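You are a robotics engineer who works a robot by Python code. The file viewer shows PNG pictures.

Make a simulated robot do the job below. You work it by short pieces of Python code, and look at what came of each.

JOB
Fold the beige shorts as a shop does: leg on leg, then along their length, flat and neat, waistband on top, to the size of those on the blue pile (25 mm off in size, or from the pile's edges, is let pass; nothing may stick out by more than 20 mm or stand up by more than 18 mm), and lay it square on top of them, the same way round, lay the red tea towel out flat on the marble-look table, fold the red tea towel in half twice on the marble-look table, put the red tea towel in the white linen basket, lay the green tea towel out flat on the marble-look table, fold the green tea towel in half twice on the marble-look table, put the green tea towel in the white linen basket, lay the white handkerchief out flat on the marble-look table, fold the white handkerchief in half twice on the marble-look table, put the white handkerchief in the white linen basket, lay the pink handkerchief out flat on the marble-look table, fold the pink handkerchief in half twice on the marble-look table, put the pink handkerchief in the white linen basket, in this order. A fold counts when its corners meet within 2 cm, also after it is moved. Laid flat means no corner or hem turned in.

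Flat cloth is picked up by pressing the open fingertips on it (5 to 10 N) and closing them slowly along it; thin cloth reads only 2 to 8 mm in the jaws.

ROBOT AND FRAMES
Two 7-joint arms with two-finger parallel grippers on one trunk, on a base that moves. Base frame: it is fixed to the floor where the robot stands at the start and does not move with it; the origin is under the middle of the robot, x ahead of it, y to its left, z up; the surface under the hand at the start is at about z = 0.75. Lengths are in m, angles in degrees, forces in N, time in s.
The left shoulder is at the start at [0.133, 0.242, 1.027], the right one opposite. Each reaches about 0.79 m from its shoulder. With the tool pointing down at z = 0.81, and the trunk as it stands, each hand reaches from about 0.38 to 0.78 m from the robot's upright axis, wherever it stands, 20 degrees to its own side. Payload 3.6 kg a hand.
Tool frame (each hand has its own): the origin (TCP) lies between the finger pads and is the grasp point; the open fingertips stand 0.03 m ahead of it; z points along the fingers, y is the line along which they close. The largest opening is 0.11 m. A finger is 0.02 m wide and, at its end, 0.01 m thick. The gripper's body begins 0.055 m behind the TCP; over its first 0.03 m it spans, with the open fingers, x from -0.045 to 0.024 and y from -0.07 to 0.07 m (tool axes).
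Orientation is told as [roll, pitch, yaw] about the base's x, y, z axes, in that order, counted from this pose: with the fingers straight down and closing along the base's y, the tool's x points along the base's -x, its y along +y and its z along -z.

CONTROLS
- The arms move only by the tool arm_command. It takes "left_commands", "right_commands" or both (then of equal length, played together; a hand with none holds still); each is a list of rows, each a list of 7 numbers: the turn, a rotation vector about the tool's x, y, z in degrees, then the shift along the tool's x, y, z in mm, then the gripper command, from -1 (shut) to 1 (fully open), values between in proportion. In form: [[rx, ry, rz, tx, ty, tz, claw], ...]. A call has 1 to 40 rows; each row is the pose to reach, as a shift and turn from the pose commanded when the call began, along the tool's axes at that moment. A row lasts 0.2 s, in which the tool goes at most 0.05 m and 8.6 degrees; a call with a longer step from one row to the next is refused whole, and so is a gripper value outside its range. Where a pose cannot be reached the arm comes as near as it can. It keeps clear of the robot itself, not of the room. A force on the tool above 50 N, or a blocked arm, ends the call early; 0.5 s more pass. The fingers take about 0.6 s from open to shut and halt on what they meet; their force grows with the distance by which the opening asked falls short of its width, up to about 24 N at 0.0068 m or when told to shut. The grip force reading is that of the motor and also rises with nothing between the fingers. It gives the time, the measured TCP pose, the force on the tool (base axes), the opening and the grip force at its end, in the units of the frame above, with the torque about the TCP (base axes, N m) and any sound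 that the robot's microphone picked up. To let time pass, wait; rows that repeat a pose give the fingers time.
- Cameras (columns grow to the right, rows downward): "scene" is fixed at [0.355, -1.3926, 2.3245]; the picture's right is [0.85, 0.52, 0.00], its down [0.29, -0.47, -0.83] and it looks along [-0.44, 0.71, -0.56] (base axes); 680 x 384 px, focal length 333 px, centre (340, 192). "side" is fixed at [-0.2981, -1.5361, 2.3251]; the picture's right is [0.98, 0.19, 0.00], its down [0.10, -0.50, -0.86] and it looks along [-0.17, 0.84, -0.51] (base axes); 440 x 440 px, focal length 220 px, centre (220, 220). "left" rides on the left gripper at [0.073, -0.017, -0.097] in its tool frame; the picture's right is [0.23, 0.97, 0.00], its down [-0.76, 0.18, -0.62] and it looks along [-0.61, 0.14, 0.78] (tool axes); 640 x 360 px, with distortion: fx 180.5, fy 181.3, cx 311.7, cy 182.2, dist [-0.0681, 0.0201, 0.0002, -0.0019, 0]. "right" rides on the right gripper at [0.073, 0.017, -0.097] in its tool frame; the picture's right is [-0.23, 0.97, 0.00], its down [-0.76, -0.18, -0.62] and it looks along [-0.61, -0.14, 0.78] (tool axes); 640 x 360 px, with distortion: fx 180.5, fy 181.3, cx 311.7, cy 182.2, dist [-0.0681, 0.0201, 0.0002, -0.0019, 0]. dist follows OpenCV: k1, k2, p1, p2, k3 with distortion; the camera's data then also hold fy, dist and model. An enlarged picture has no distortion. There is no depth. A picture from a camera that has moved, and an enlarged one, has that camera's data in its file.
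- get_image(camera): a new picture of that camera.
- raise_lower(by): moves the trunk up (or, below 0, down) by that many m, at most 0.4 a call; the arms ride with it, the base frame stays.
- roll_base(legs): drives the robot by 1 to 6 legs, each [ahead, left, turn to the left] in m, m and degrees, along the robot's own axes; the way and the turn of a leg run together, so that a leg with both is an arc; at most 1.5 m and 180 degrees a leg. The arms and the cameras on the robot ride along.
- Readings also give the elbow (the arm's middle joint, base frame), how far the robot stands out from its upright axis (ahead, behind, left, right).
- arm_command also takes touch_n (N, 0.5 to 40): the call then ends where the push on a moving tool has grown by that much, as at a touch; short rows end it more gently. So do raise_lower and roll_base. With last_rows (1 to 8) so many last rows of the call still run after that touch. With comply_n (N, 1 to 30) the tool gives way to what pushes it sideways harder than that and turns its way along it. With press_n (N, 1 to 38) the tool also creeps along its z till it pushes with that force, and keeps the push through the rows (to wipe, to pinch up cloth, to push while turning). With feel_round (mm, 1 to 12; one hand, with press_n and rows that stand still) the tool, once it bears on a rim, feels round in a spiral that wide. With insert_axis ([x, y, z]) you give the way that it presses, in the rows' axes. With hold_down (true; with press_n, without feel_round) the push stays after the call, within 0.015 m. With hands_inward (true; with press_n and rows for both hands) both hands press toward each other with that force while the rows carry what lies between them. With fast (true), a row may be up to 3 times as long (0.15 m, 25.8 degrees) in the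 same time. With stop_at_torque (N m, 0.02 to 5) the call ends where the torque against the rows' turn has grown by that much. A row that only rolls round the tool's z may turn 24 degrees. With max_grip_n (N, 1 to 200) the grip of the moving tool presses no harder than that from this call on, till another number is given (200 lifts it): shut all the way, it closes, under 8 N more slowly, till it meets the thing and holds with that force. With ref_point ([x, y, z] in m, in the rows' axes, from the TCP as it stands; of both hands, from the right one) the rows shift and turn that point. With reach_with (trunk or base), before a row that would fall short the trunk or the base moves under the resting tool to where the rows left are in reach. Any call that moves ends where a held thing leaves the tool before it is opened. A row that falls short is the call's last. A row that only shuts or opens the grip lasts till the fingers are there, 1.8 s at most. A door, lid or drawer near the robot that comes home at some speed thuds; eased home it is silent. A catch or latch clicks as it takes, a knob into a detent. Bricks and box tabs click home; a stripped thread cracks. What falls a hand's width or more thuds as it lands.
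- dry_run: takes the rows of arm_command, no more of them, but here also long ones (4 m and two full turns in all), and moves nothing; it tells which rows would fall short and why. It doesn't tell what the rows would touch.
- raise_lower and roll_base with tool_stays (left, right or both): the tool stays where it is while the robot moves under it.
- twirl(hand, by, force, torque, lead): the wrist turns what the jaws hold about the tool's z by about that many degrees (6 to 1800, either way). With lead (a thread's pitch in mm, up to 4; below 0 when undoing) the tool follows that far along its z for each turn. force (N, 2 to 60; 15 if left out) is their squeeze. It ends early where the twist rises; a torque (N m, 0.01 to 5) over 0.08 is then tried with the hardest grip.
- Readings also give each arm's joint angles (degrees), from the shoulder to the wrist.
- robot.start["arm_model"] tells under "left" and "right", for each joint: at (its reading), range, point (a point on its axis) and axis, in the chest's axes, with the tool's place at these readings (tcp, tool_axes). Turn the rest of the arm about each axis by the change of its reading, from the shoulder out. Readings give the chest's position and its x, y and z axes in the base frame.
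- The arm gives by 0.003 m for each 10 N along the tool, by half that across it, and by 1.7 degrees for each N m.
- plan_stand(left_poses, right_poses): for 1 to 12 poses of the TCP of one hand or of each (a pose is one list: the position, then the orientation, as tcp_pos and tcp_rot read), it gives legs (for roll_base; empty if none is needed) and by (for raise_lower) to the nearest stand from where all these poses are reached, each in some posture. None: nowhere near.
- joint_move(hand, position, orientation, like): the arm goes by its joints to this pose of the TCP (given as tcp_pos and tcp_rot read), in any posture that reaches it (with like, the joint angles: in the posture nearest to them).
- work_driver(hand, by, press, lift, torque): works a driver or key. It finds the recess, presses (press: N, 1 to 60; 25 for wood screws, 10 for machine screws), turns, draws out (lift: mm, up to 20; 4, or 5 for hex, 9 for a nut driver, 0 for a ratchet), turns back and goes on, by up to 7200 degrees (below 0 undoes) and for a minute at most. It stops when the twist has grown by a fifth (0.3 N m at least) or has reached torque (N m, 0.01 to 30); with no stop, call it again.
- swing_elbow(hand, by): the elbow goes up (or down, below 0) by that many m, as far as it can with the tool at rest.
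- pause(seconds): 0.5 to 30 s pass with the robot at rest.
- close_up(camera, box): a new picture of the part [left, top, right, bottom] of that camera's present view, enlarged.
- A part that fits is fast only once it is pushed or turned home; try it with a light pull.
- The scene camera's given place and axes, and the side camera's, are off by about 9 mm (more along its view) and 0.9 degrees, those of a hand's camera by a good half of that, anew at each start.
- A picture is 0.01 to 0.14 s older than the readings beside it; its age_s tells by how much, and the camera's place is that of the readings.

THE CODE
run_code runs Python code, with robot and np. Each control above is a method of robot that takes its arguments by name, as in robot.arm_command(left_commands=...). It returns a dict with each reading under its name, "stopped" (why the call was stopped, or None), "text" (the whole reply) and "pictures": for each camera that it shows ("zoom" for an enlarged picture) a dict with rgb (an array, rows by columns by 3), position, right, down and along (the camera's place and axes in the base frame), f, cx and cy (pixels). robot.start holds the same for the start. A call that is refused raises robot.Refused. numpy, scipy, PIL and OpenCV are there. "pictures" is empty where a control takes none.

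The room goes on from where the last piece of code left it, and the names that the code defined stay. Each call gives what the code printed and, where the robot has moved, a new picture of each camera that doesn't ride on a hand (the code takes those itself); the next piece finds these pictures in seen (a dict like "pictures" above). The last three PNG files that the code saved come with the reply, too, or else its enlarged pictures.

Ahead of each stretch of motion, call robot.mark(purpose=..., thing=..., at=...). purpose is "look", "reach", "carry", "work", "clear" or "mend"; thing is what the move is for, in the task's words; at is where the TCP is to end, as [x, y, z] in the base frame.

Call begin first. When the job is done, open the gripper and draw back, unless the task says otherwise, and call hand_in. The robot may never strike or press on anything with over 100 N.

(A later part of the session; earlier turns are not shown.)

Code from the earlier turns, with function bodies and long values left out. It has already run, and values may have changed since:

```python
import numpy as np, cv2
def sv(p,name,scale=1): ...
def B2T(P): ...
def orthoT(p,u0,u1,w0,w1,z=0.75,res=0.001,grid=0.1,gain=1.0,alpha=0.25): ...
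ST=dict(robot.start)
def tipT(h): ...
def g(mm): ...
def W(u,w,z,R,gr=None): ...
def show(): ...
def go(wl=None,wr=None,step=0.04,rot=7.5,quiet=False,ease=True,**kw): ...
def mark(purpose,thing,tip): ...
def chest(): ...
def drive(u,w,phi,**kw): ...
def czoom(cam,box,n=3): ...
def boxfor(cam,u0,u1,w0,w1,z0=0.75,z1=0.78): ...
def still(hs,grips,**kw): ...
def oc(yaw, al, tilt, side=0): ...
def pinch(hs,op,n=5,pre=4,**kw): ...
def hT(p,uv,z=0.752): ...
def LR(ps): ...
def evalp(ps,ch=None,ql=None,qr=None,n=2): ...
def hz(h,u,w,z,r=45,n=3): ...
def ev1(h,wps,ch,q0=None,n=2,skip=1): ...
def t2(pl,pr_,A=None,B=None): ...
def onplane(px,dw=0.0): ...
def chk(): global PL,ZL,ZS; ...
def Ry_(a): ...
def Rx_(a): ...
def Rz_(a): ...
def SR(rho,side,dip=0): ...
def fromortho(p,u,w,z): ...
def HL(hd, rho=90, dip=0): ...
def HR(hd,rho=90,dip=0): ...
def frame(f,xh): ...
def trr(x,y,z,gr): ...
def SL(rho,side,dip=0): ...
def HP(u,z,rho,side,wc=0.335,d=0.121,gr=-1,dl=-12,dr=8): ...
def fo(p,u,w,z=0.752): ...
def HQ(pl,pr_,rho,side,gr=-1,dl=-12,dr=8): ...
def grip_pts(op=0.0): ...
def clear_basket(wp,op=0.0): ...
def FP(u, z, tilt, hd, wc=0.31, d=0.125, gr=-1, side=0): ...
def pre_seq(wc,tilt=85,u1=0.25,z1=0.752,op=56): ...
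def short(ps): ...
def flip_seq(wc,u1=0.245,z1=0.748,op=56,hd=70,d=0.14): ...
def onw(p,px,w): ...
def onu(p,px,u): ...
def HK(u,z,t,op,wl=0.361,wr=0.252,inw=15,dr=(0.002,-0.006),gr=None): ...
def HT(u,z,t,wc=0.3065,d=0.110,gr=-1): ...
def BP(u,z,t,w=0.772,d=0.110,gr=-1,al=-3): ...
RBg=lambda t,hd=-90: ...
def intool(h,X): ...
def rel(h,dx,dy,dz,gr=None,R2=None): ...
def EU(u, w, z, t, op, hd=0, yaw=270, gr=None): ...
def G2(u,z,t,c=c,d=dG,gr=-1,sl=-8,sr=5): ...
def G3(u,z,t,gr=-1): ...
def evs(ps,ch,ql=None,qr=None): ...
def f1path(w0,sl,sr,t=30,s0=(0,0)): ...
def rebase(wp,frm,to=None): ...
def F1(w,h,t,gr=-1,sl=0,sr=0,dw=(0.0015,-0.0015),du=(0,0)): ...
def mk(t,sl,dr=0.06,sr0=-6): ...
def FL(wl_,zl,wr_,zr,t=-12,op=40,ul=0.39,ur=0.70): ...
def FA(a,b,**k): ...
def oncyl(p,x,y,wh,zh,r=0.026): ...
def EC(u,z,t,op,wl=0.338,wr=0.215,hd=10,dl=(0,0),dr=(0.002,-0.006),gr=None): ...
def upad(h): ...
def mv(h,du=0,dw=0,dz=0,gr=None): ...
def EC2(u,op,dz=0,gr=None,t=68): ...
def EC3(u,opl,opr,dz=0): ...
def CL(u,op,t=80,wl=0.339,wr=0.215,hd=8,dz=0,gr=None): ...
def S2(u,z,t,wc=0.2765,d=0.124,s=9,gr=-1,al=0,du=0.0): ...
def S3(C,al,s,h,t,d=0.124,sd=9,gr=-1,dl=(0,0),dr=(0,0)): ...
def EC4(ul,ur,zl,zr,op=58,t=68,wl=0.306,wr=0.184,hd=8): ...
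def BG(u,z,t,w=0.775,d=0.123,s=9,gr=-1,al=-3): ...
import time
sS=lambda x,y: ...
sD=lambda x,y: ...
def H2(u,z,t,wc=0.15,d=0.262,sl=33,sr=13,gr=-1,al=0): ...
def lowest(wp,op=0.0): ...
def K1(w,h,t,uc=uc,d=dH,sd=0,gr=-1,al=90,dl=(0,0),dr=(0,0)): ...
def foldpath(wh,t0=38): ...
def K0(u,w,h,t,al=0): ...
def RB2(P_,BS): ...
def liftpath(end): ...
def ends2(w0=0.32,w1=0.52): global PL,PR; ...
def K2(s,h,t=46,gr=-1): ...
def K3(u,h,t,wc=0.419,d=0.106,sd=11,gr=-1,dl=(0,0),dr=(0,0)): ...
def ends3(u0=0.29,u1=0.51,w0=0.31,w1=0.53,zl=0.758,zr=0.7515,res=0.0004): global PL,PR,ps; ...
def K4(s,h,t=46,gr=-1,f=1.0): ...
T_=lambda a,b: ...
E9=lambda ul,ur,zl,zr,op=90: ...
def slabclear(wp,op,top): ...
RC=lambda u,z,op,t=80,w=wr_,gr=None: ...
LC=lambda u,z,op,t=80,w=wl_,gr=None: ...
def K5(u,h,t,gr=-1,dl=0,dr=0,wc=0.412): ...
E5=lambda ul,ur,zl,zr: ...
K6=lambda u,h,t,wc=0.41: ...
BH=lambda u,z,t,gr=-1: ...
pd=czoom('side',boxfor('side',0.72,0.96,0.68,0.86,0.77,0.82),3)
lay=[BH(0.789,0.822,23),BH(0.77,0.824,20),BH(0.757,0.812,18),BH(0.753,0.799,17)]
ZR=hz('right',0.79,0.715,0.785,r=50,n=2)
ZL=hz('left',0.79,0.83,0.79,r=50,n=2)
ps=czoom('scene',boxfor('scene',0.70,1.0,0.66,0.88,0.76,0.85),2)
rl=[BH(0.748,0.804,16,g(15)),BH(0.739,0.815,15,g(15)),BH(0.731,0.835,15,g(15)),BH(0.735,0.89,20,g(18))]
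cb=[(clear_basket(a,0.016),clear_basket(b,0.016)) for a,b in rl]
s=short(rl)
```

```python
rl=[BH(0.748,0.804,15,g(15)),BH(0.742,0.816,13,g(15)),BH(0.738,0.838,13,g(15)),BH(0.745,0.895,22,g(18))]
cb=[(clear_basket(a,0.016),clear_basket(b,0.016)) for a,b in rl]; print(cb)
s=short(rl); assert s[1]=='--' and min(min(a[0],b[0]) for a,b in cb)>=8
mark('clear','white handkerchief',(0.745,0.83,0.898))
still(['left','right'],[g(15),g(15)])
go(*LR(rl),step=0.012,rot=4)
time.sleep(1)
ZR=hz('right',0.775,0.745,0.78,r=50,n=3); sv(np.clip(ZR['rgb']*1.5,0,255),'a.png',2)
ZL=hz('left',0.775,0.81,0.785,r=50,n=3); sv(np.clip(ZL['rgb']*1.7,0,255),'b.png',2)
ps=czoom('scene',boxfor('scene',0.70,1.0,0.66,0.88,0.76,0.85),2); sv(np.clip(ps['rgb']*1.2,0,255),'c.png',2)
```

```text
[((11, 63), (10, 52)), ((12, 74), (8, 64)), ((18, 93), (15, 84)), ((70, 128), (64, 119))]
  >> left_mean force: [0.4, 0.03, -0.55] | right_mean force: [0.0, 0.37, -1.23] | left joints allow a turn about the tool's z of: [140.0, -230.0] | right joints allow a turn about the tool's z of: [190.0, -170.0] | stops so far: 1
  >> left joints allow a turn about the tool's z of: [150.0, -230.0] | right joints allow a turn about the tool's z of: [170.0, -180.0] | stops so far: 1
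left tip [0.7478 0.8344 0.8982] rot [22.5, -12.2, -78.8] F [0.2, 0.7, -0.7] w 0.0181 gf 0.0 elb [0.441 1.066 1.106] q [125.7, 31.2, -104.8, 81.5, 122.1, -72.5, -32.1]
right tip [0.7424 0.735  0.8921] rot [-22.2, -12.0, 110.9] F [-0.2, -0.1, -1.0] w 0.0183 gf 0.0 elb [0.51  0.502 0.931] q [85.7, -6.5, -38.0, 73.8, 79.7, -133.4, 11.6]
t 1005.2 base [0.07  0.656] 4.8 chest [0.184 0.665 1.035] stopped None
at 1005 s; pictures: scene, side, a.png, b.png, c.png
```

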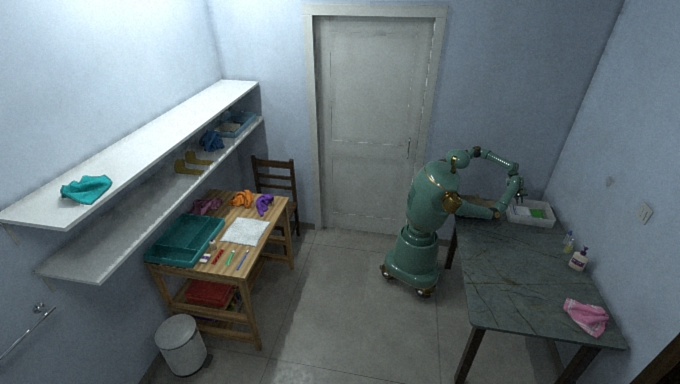

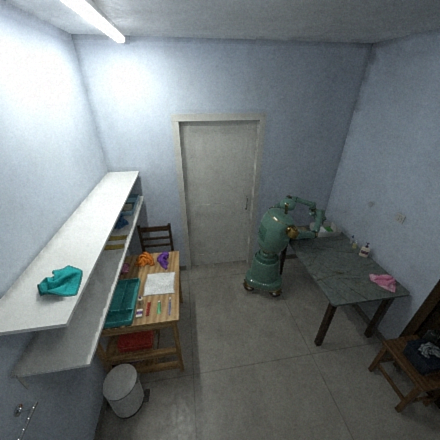

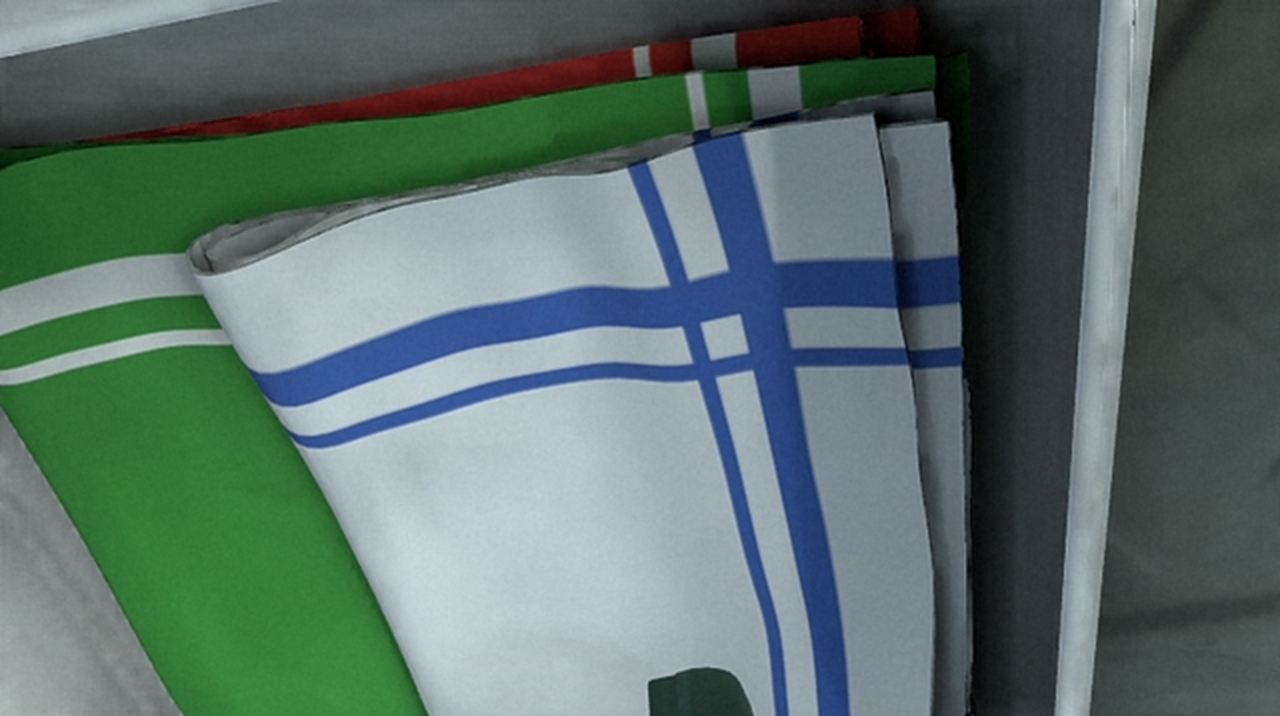

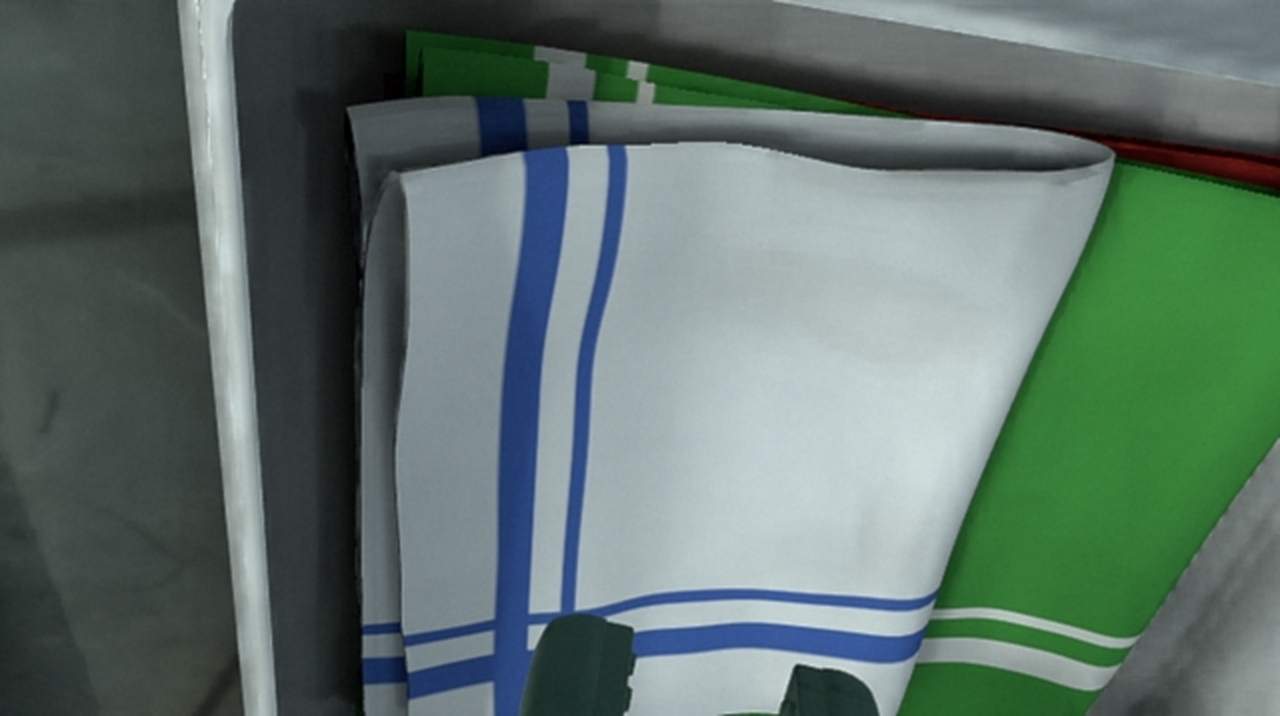

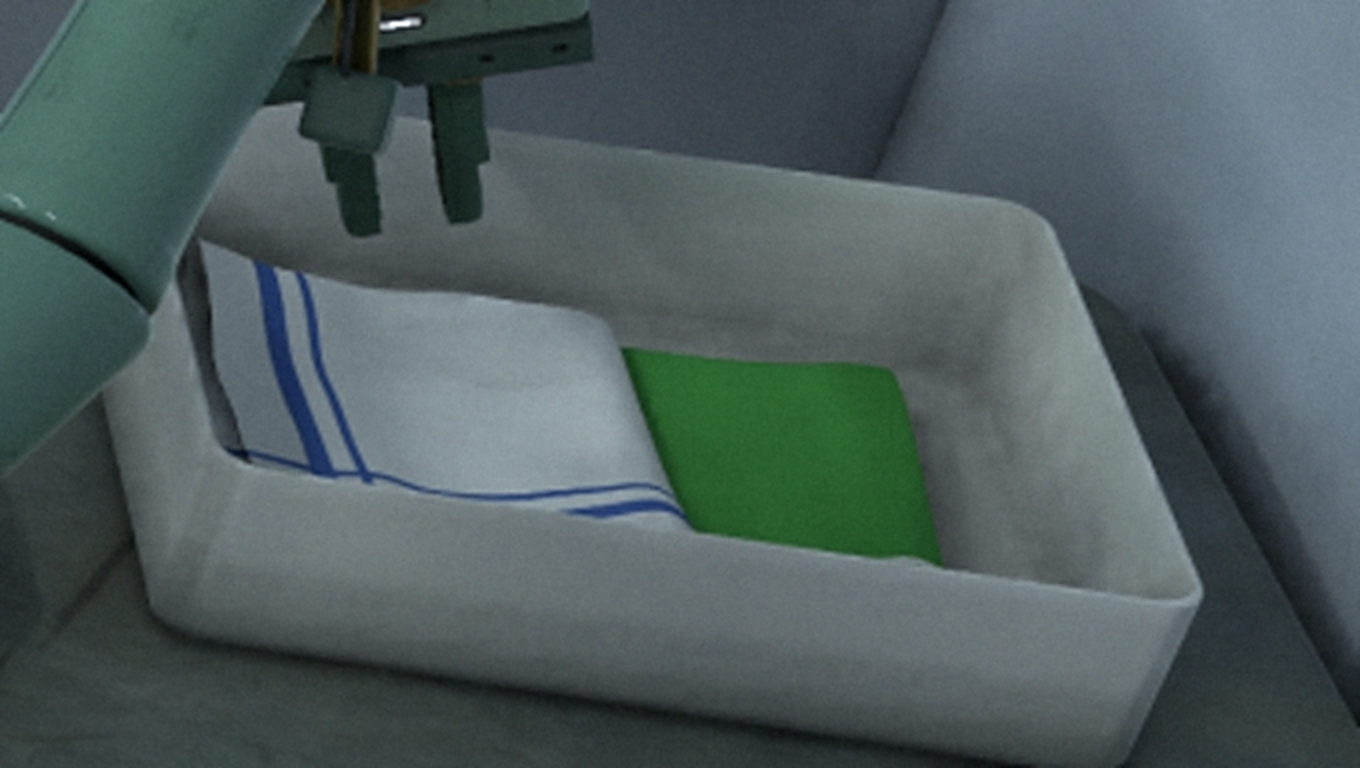

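```python
ZL2=hz('left',0.73,0.715,0.78,r=20,n=3); sv(np.clip(ZL2['rgb']*1.9,0,255),'a.png',2)
ZR2=hz('right',0.73,0.845,0.79,r=22,n=3); sv(np.clip(ZR2['rgb']*1.7,0,255),'b.png',2)
for nm,px,z in(('c1',(872,114),0.786),('c2',(948,122),0.778),('c4',(933,91),0.773)): print(nm,np.round(hT(ZR,px,z),4))
```

```text
c1 [0.726  0.7074 0.786 ]
c2 [0.717  0.7132 0.778 ]
c4 [0.7198 0.7104 0.773 ]
at 1005 s; pictures: a.png, b.png
```

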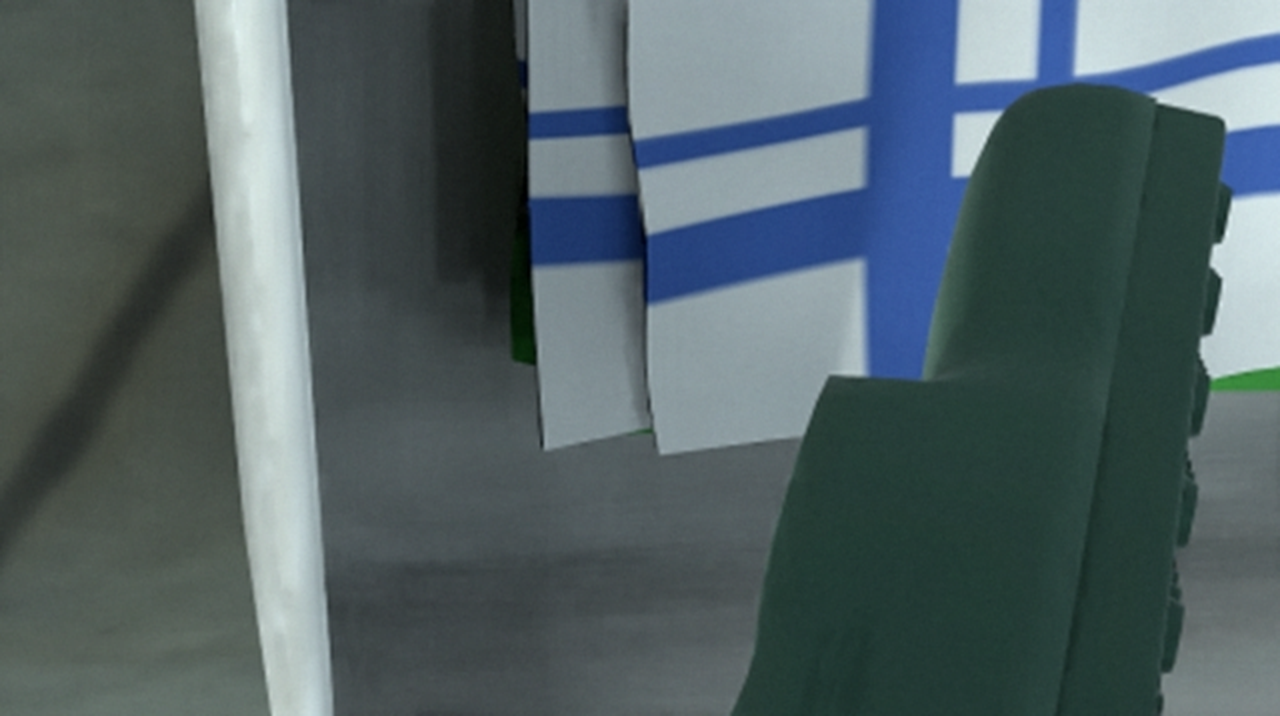

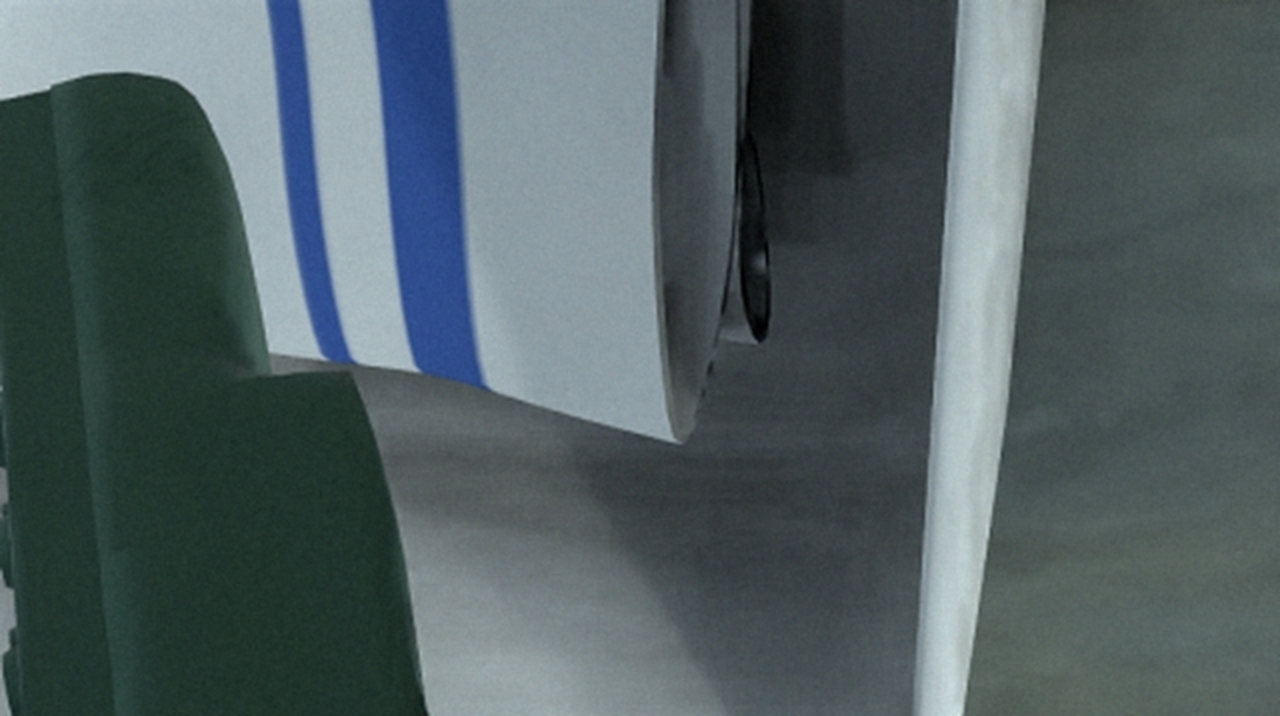

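```python
c1=t2((660,454),(872,114),ZL2,ZR); c2=t2((544,449),(948,122),ZL2,ZR); print(c1,c2)
print('thick on hem',t2((647,268),(894,285),ZL2,ZR),t2((531,231),(960,280),ZL2,ZR))
print('green corner',t2((513,360),(967,52),ZL2,ZR))
ft=t2((397,173),(681,442),ZL,ZR2); fl=t2((349,107),(763,342),ZL,ZR2); print(ft,fl,np.linalg.norm(ft[0]-fl[0]))
for z in(0.765,0.77,0.775): print(z,np.round(hT(ZR,(933,91),z),4))
```

```text
(array([0.728 , 0.7082, 0.7838]), array([1.4, 1.4])) (array([0.7173, 0.711 , 0.784 ]), array([1.4, 1.4]))
thick on hem (array([0.7274, 0.733 , 0.7839]), array([1.4, 1.4])) (array([0.7179, 0.7353, 0.7804]), array([1.5, 1.5]))
green corner (array([0.7167, 0.7076, 0.769 ]), array([1.3, 1.3]))
(array([0.727 , 0.8494, 0.7942]), array([1.2, 1.2])) (array([0.7222, 0.8517, 0.7785]), array([1.5, 1.5])) 0.01657769585919592
0.765 [0.7214 0.7132 0.765 ]
0.77 [0.7204 0.7115 0.77  ]
0.775 [0.7194 0.7098 0.775 ]
at 1005 s; pictures: none, as the robot has not moved
```

```python
ZR3=hz('right',0.725,0.73,0.78,r=24,n=5); sv(np.clip(ZR3['rgb']*2.2,0,255),'a.png',2)
ZL3=hz('left',0.72,0.745,0.78,r=18,n=5); sv(np.clip(ZL3['rgb']*2.6,0,255),'b.png',2)
print(B2T(ZR3['position']),B2T(ZL3['position']))
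```

```text
[0.67864047 0.63859906 0.98423361] [0.69616616 0.94031196 0.99380518]
at 1005 s; pictures: a.png, b.png
```

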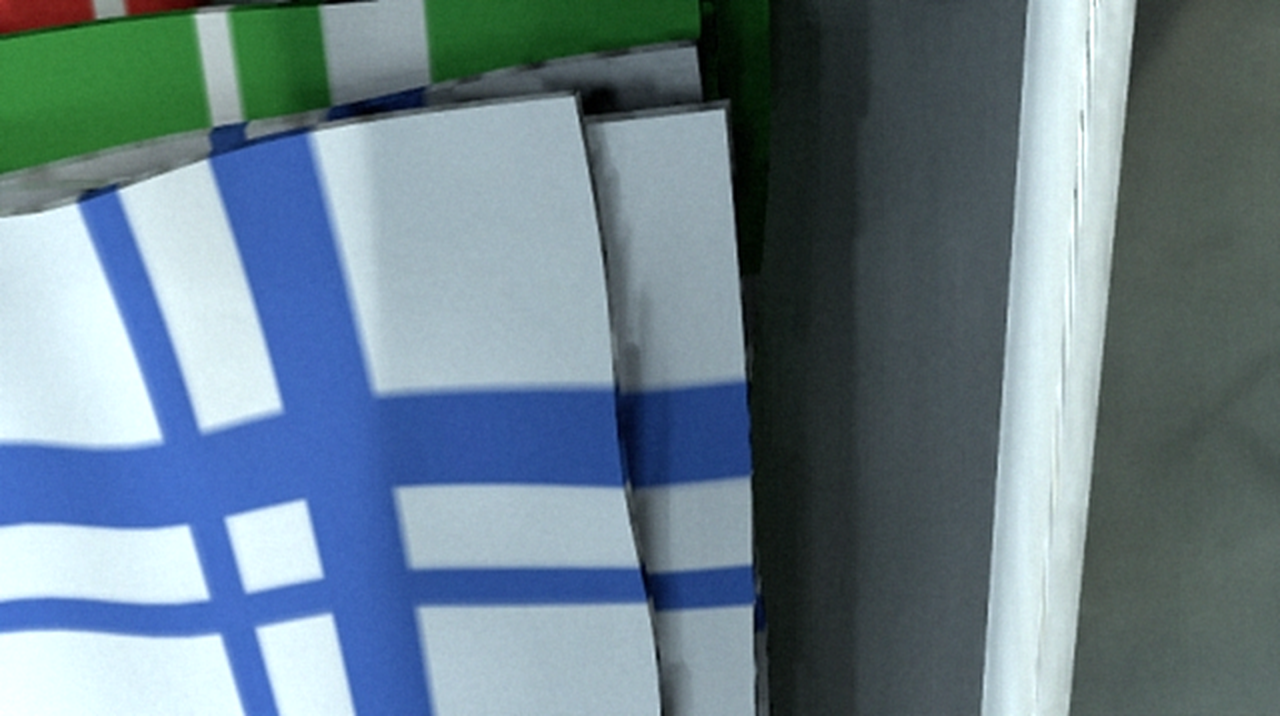

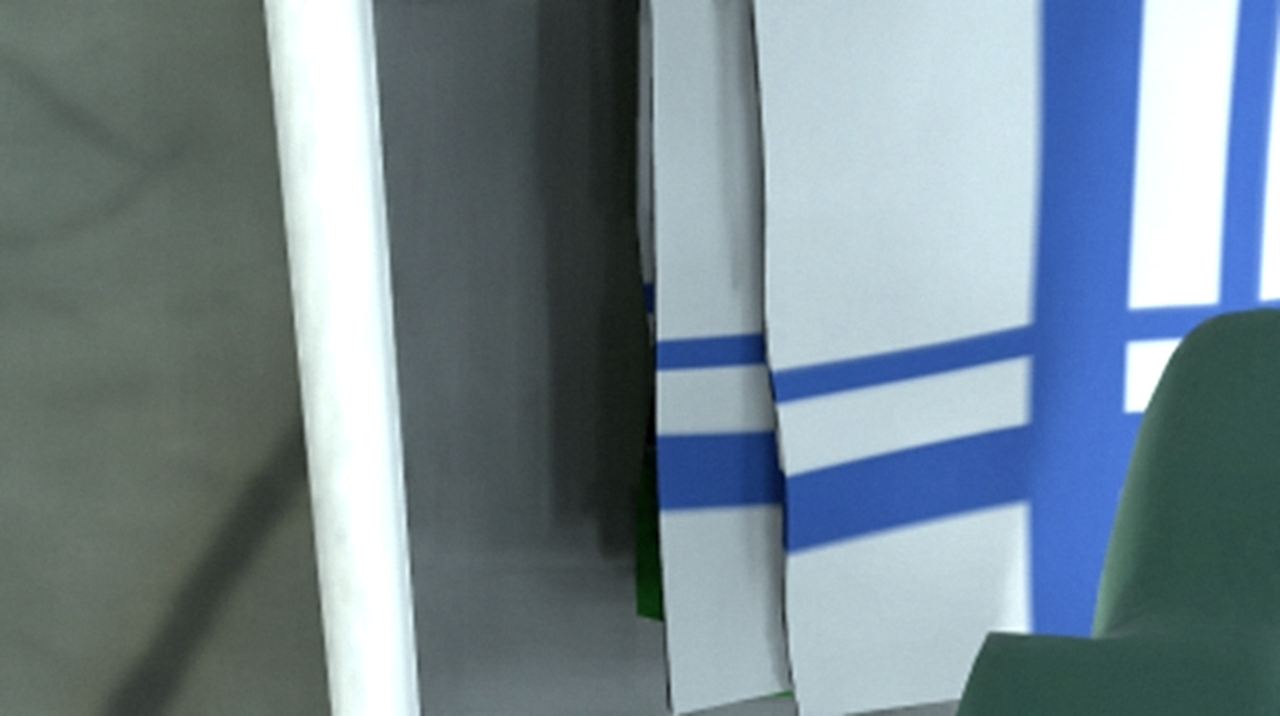

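```python
a=t2((644,298),(763,612),ZL3,ZR3); b=t2((657,354),(752,587),ZL3,ZR3); c_=t2((774,388),(650,591),ZL3,ZR3); print(a,b,c_,np.round((a[0]-b[0])*1000,1),np.round((a[0]-c_[0])*1000,1))
```

```text
(array([0.7182, 0.7515, 0.7783]), array([1.3, 1.3])) (array([0.7186, 0.7479, 0.7807]), array([1.4, 1.4])) (array([0.7266, 0.746 , 0.7833]), array([1.7, 1.7])) [-0.4  3.6 -2.4] [-8.4  5.5 -5. ]
at 1005 s; pictures: none, as the robot has not moved
```

```python
PPS=czoom('scene',boxfor('scene',0.82,1.06,-0.23,0.03,0.75,0.79),5); PPD=czoom('side',boxfor('side',0.82,1.06,-0.23,0.03,0.75,0.79),5)
sv(np.clip(PPS['rgb']*1.5,0,255),'a.png',2); sv(np.clip(PPD['rgb']*1.5,0,255),'b.png',2)
sv(orthoT(PPS,0.80,1.08,-0.25,0.05,z=0.753,res=0.0004,grid=0.02,gain=1.5),'c.png',1.3)
```

```text
at 1005 s; pictures: a.png, b.png, c.png
```

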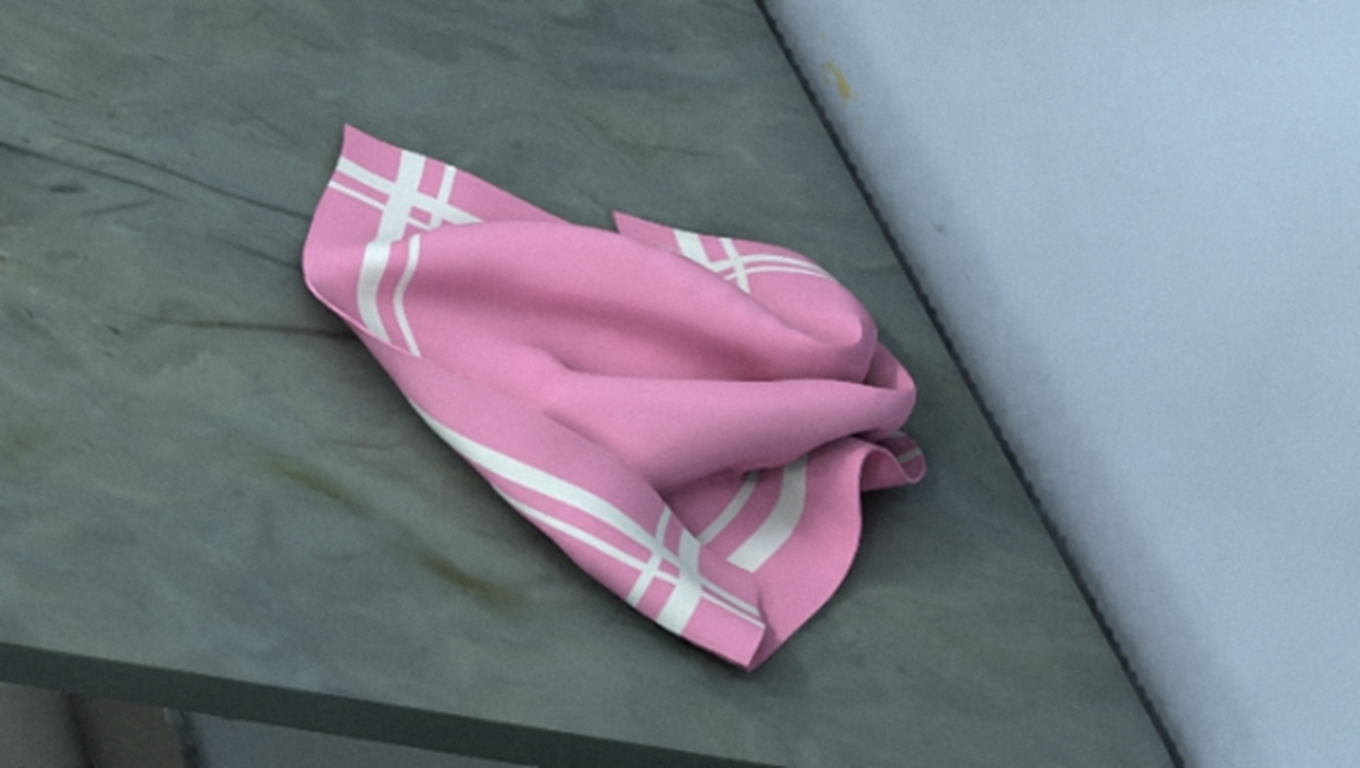

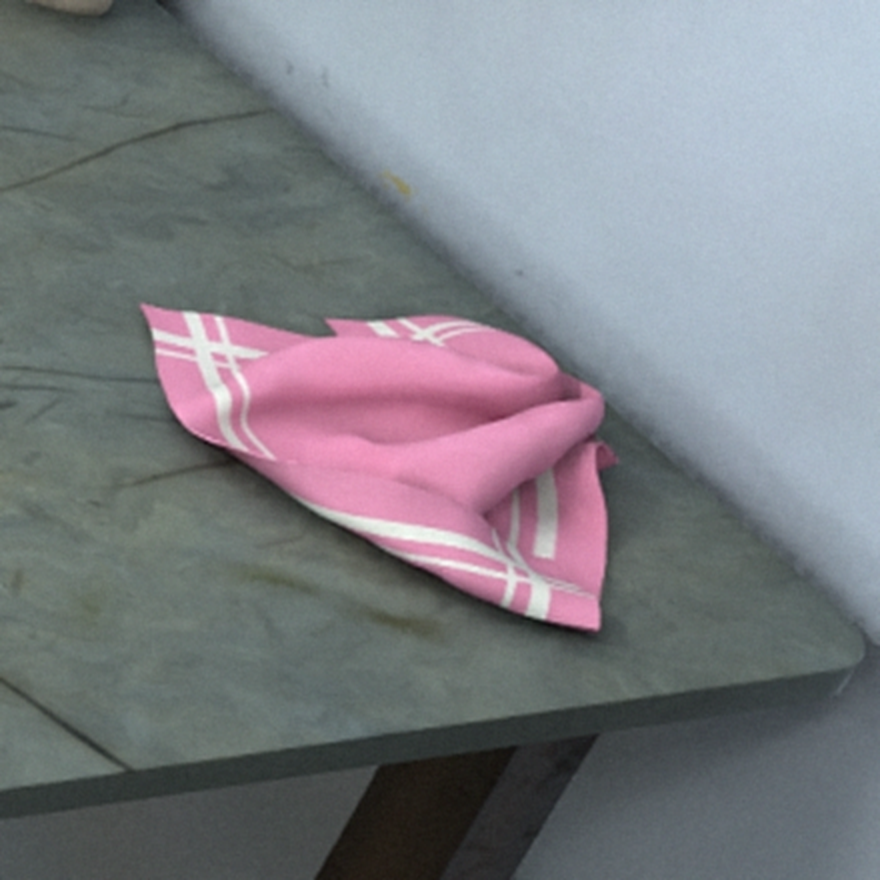

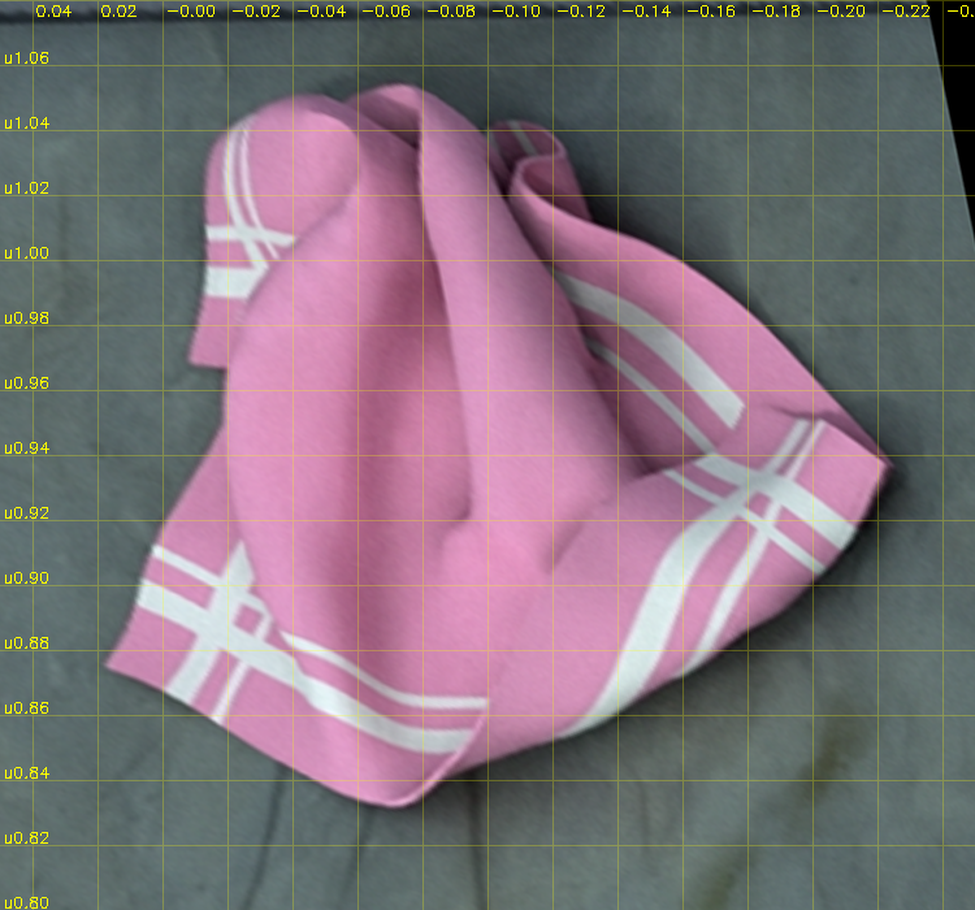

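```python
for nm,a,b in(('P1',(346,124),(142,303)),('P1 stripe a',(413,153),(192,312)),('P1 stripe b',(340,166),(154,335)),('P3',(613,212),(326,319)),('P3 stripe',(686,232),(378,322)),('P2?',(756,571),(553,557)),('fold tip',(750,670),(598,630)),('hem thick',(377,338),(238,449)),('hem thin',(416,355),(271,458)),('ridge stripe',(378,246),(222,390)),('ridge thin',(417,237),(238,378)),('P2 stripe',(689,535),(517,560)),('P2 thin',(667,508),(495,530))):
    print(nm,t2(a,b,PPS,PPD))
```

```text
P1 (array([0.8753, 0.0167, 0.7532]), array([0.2, 0.2]))
P1 stripe a (array([0.8977, 0.0063, 0.7533]), array([0.1, 0.1]))
P1 stripe b (array([ 0.8674, -0.004 ,  0.7502]), array([0., 0.]))
P3 (array([ 0.9699, -0.0074,  0.7511]), array([0.1, 0.1]))
P3 stripe (array([ 0.9922, -0.0167,  0.7554]), array([0.5, 0.5]))
P2? (array([ 0.9597, -0.1758,  0.7497]), array([0.2, 0.2]))
fold tip (array([ 0.9345, -0.2279,  0.7581]), array([0.1, 0.1]))
hem thick (array([ 0.8602, -0.0811,  0.7408]), array([2., 2.]))
hem thin (array([ 0.8701, -0.0909,  0.7443]), array([1., 1.]))
ridge stripe (array([ 0.859 , -0.0581,  0.7654]), array([0.6, 0.6]))
ridge thin (array([ 0.878, -0.048,  0.762]), array([1.2, 1.2]))
P2 stripe (array([ 0.9305, -0.1784,  0.7611]), array([4.2, 4.2]))
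P2 thin (array([ 0.9239, -0.1687,  0.7685]), array([0.7, 0.7]))
at 1005 s; pictures: none, as the robot has not moved
```

```python
mark('reach','pink handkerchief',(0.83,-0.055,0.80))
drive(0.067,0.12,0)
RP=oc(-360,0,36)
pr_=[W(0.77,0.06,0.89,oc(-310,0,30,6),g(32)),W(0.80,-0.03,0.845,oc(-350,0,35),g(42)),W(0.826,-0.052,0.80,RP,g(44))]
nx=[W(0.85,-0.055,0.762,RP,g(44))]
print(short([(mv('left'),x) for x in pr_+nx])); ev1('right',pr_+nx,chest())
```

```text
>> stops so far: 1
left tip [0.7558 0.243  0.898 ] rot [22.5, -12.2, -83.7] F [0.2, 0.3, -0.7] w 0.0181 gf 0.1 elb [0.47  0.5   1.106] q [125.7, 31.2, -104.8, 81.5, 122.1, -72.5, -32.1]
right tip [0.7419 0.1446 0.8921] rot [-22.2, -12.0, 106.0] F [0.1, 0.2, -0.7] w 0.0183 gf 0.1 elb [ 0.49  -0.068  0.931] q [85.7, -6.5, -38.0, 73.8, 79.7, -133.3, 11.6]
t 1008.4 base [0.07  0.126] -0.3 chest [0.18  0.122 1.035] stopped None
(14, '--', 'every row is in reach')
   right e0.000/0 marg [90, 24, 115, 60, 92, 31, 116] last q [71, 9, -30, 66, 44, -92, 50] elb [ 0.46 -0.15  0.86]
at 1008 s; pictures: scene, side
```

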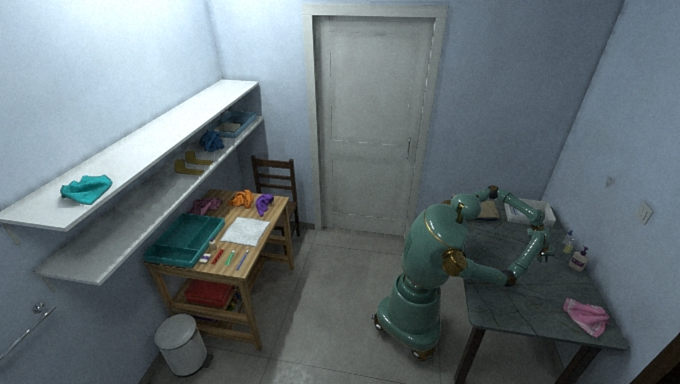

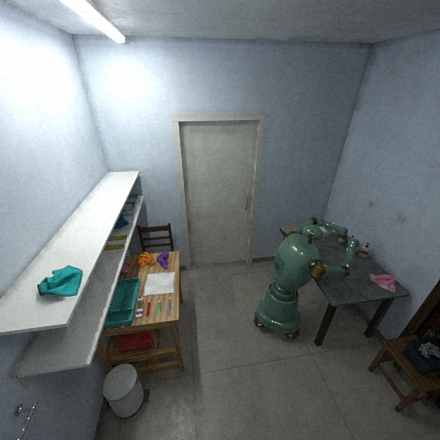

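```python
RP=oc(-360,0,24)
pr_=[W(0.775,0.06,0.89,oc(-310,0,24,6),g(32)),W(0.81,-0.03,0.85,oc(-350,0,24),g(42)),W(0.834,-0.052,0.80,RP,g(44))]
nx=[W(0.852,-0.055,0.757,RP,g(44))]
s=short([(mv('left'),x) for x in pr_+nx]); print(s); ev1('right',pr_+nx,chest()); assert s[1]=='--'
go(None,pr_,step=0.03,rot=7)
ZR=hz('right',0.865,-0.05,0.76,r=70,n=3); sv(np.clip(ZR['rgb']*1.3,0,255),'a.png',2)
ps=czoom('scene',boxfor('scene',0.80,0.96,-0.13,0.03,0.75,0.79),3); sv(np.clip(ps['rgb']*1.4,0,255),'b.png',2)
```

```text
(14, '--', 'every row is in reach')
   right e0.000/0 marg [85, 23, 115, 45, 86, 29, 114] last q [82, 5, -32, 47, 53, -98, 48] elb [ 0.49 -0.13  0.91]
  >> right joints allow a turn about the tool's z of: [150.0, -230.0] | stops so far: 1
left tip [0.7558 0.2425 0.8979] rot [22.4, -12.2, -83.7] F [0.2, 0.4, -0.7] w 0.0181 gf 0.2 elb [0.47  0.5   1.106] q [125.7, 31.2, -104.8, 81.5, 122.1, -72.5, -32.1]
right tip [ 0.8339 -0.0514  0.8005] rot [-0.2, -24.3, 20.0] F [-0.1, -0.1, -1.0] w 0.0447 gf 0.2 elb [ 0.485 -0.141  0.907] q [80.6, 6.3, -28.6, 59.3, 58.1, -111.9, 56.9]
t 1012.6 base [0.07  0.126] -0.3 chest [0.18  0.122 1.034] stopped None
at 1013 s; pictures: scene, side, a.png, b.png
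```

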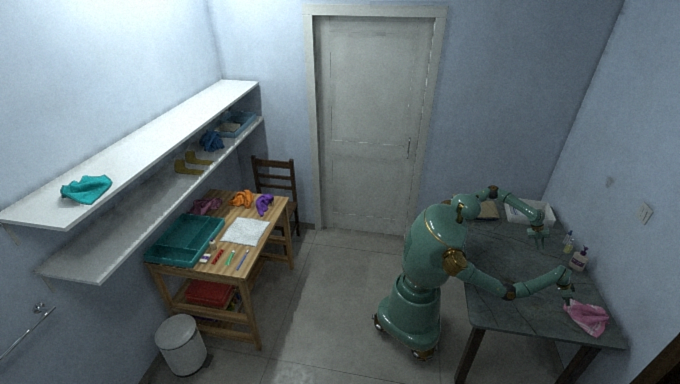

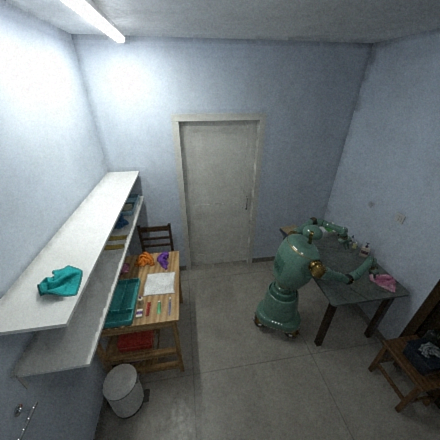

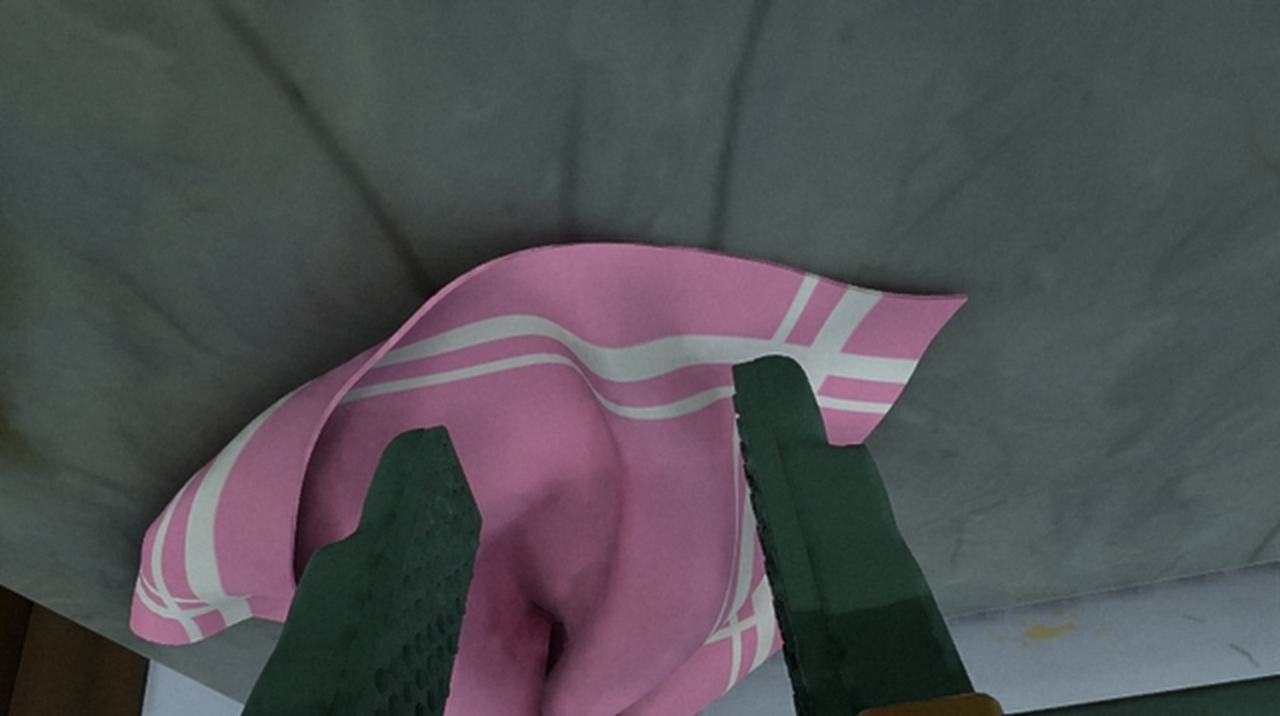

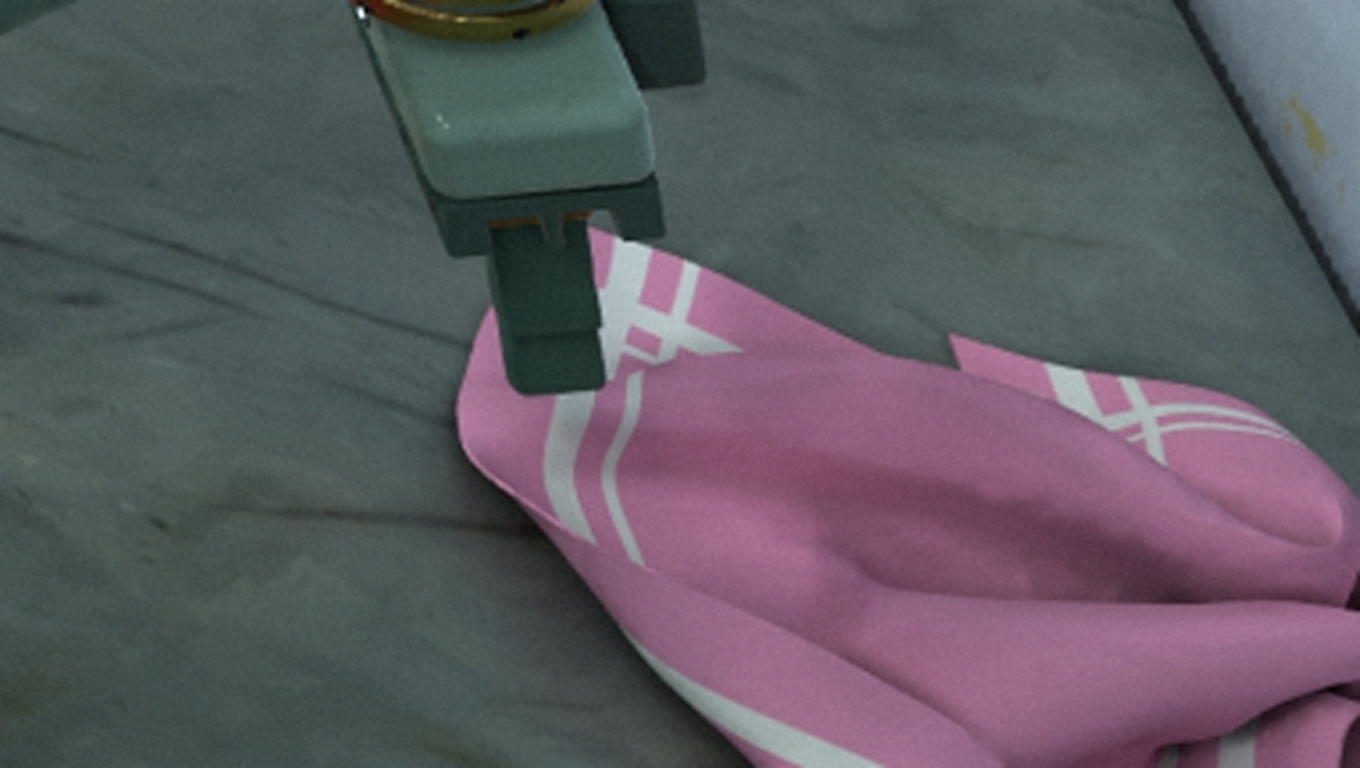

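```python
cz=np.array([(700,247),(600,243),(520,255),(470,272),(420,312),(380,355),(340,402),(312,455),(298,520),(294,585)],float)
cs=np.array([(480,322),(464,370),(458,420),(466,452),(490,480),(520,502),(560,525),(600,546),(645,567),(700,590),(780,625),(860,668),(940,722)],float)
def dens(c,n=30): return np.vstack([np.linspace(c[i],c[i+1],n,endpoint=False) for i in range(len(c)-1)])
D=dens(cs)
for q in cz:
    best=min(((t2(tuple(q),tuple(x),ZR,ps),x) for x in D[::2]),key=lambda r:abs(r[0][1][0]-1.5)+(0 if 0.74<r[0][0][2]<0.80 else 100))
    print(q,best[1].round(),best[0])
```

```text
[700. 247.] [474. 341.] (array([ 0.8482, -0.0318,  0.7475]), array([1.6, 1.6]))
[600. 243.] [459. 424.] (array([ 0.8431, -0.0525,  0.7412]), array([1.5, 1.5]))
[520. 255.] [459. 413.] (array([ 0.8308, -0.0651,  0.7573]), array([1.4, 1.4]))
[470. 272.] [512. 496.] (array([ 0.843 , -0.0792,  0.7454]), array([1.5, 1.5]))
[420. 312.] [539. 513.] (array([ 0.843 , -0.0901,  0.7533]), array([1.5, 1.5]))
[380. 355.] [520. 502.] (array([ 0.8349, -0.0962,  0.7661]), array([1.5, 1.5]))
[340. 402.] [461. 397.] (array([ 0.8123, -0.091 ,  0.7958]), array([1.5, 1.5]))
[312. 455.] [621. 556.] (array([ 0.848 , -0.1168,  0.7761]), array([1.5, 1.5]))
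[298. 520.] [769. 620.] (array([ 0.8738, -0.1326,  0.7766]), array([1.5, 1.5]))
[294. 585.] [844. 659.] (array([ 0.8874, -0.1428,  0.7821]), array([1.6, 1.6]))
at 1013 s; pictures: none, as the robot has not moved
```

```python
print('crest thick',t2((620,365),(577,385),ZR,ps),'crest thin',t2((632,412),(637,373),ZR,ps))
print('valley thick',t2((520,325),(558,470),ZR,ps),'valley thin',t2((545,358),(610,470),ZR,ps))
print('P1',hT(ZR,(967,296),0.75),'cross',hT(ZR,(822,358),0.75))
for z in(0.757,0.762,0.767): print(z,hT(ZR,(620,365),z).round(4),hT(ZR,(632,412),z).round(4))
```

```text
crest thick (array([ 0.862 , -0.0528,  0.761 ]), array([1., 1.])) crest thin (array([ 0.8734, -0.0522,  0.7666]), array([2.4, 2.4]))
valley thick (array([ 0.8547, -0.0725,  0.7506]), array([1., 1.])) valley thin (array([ 0.8674, -0.0703,  0.7504]), array([1.5, 1.5]))
P1 [0.87464033 0.02329554 0.75      ] cross [ 0.88567765 -0.00838171  0.75      ]
0.757 [ 0.8651 -0.0537  0.757 ] [ 0.8824 -0.0543  0.757 ]
0.762 [ 0.8592 -0.0529  0.762 ] [ 0.8758 -0.0535  0.762 ]
0.767 [ 0.8533 -0.0521  0.767 ] [ 0.8693 -0.0528  0.767 ]
at 1013 s; pictures: none, as the robot has not moved
```

```python
RP=oc(-360,0,24)
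pr_=[W(0.868,-0.052,0.785,RP,g(36)),W(0.879,-0.052,0.7575,RP,g(36))]
s=short([(mv('left'),x) for x in pr_]); assert s[1]=='--'
mark('reach','pink handkerchief',(0.879,-0.052,0.755))
go(None,pr_,step=0.015,quiet=True); print(tipT('right'),ST['right_force'],B2T(ST['right_elbow']))
pinch(['right'],36,n=4,pre=2); show()
ZR=hz('right',0.875,-0.05,0.76,r=60,n=2); sv(np.clip(ZR['rgb']*1.4,0,255),'a.png',2)
```

```text
>> right joints allow a turn about the tool's z of: [140.0, -210.0] | stops so far: 1
[ 0.8784181  -0.05324858  0.75745138] [0.2, -0.1, -1.1] [ 0.50329762 -0.10220142  0.965     ]
  >> left_mean force: [0.3, 0.61, -0.72] | right_mean force: [-0.27, -0.29, 3.62] | right joints allow a turn about the tool's z of: [140.0, -200.0] | stops so far: 1
left tip [0.7555 0.2427 0.8982] rot [22.5, -12.2, -83.7] F [0.4, 0.6, -0.6] w 0.0181 gf 0.0 elb [0.47  0.5   1.106] q [125.7, 31.2, -104.8, 81.5, 122.1, -72.5, -32.1]
right tip [ 0.8819 -0.052   0.7536] rot [0.0, -24.0, 20.1] F [-0.4, 0.2, 4.3] w 0.0027 gf 4.4 elb [ 0.507 -0.084  0.991] q [96.9, -3.8, -33.7, 10.9, 49.1, -75.6, 31.7]
t 1025.4 base [0.07  0.126] -0.3 chest [0.179 0.122 1.035] stopped None
at 1025 s; pictures: scene, side, a.png
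```

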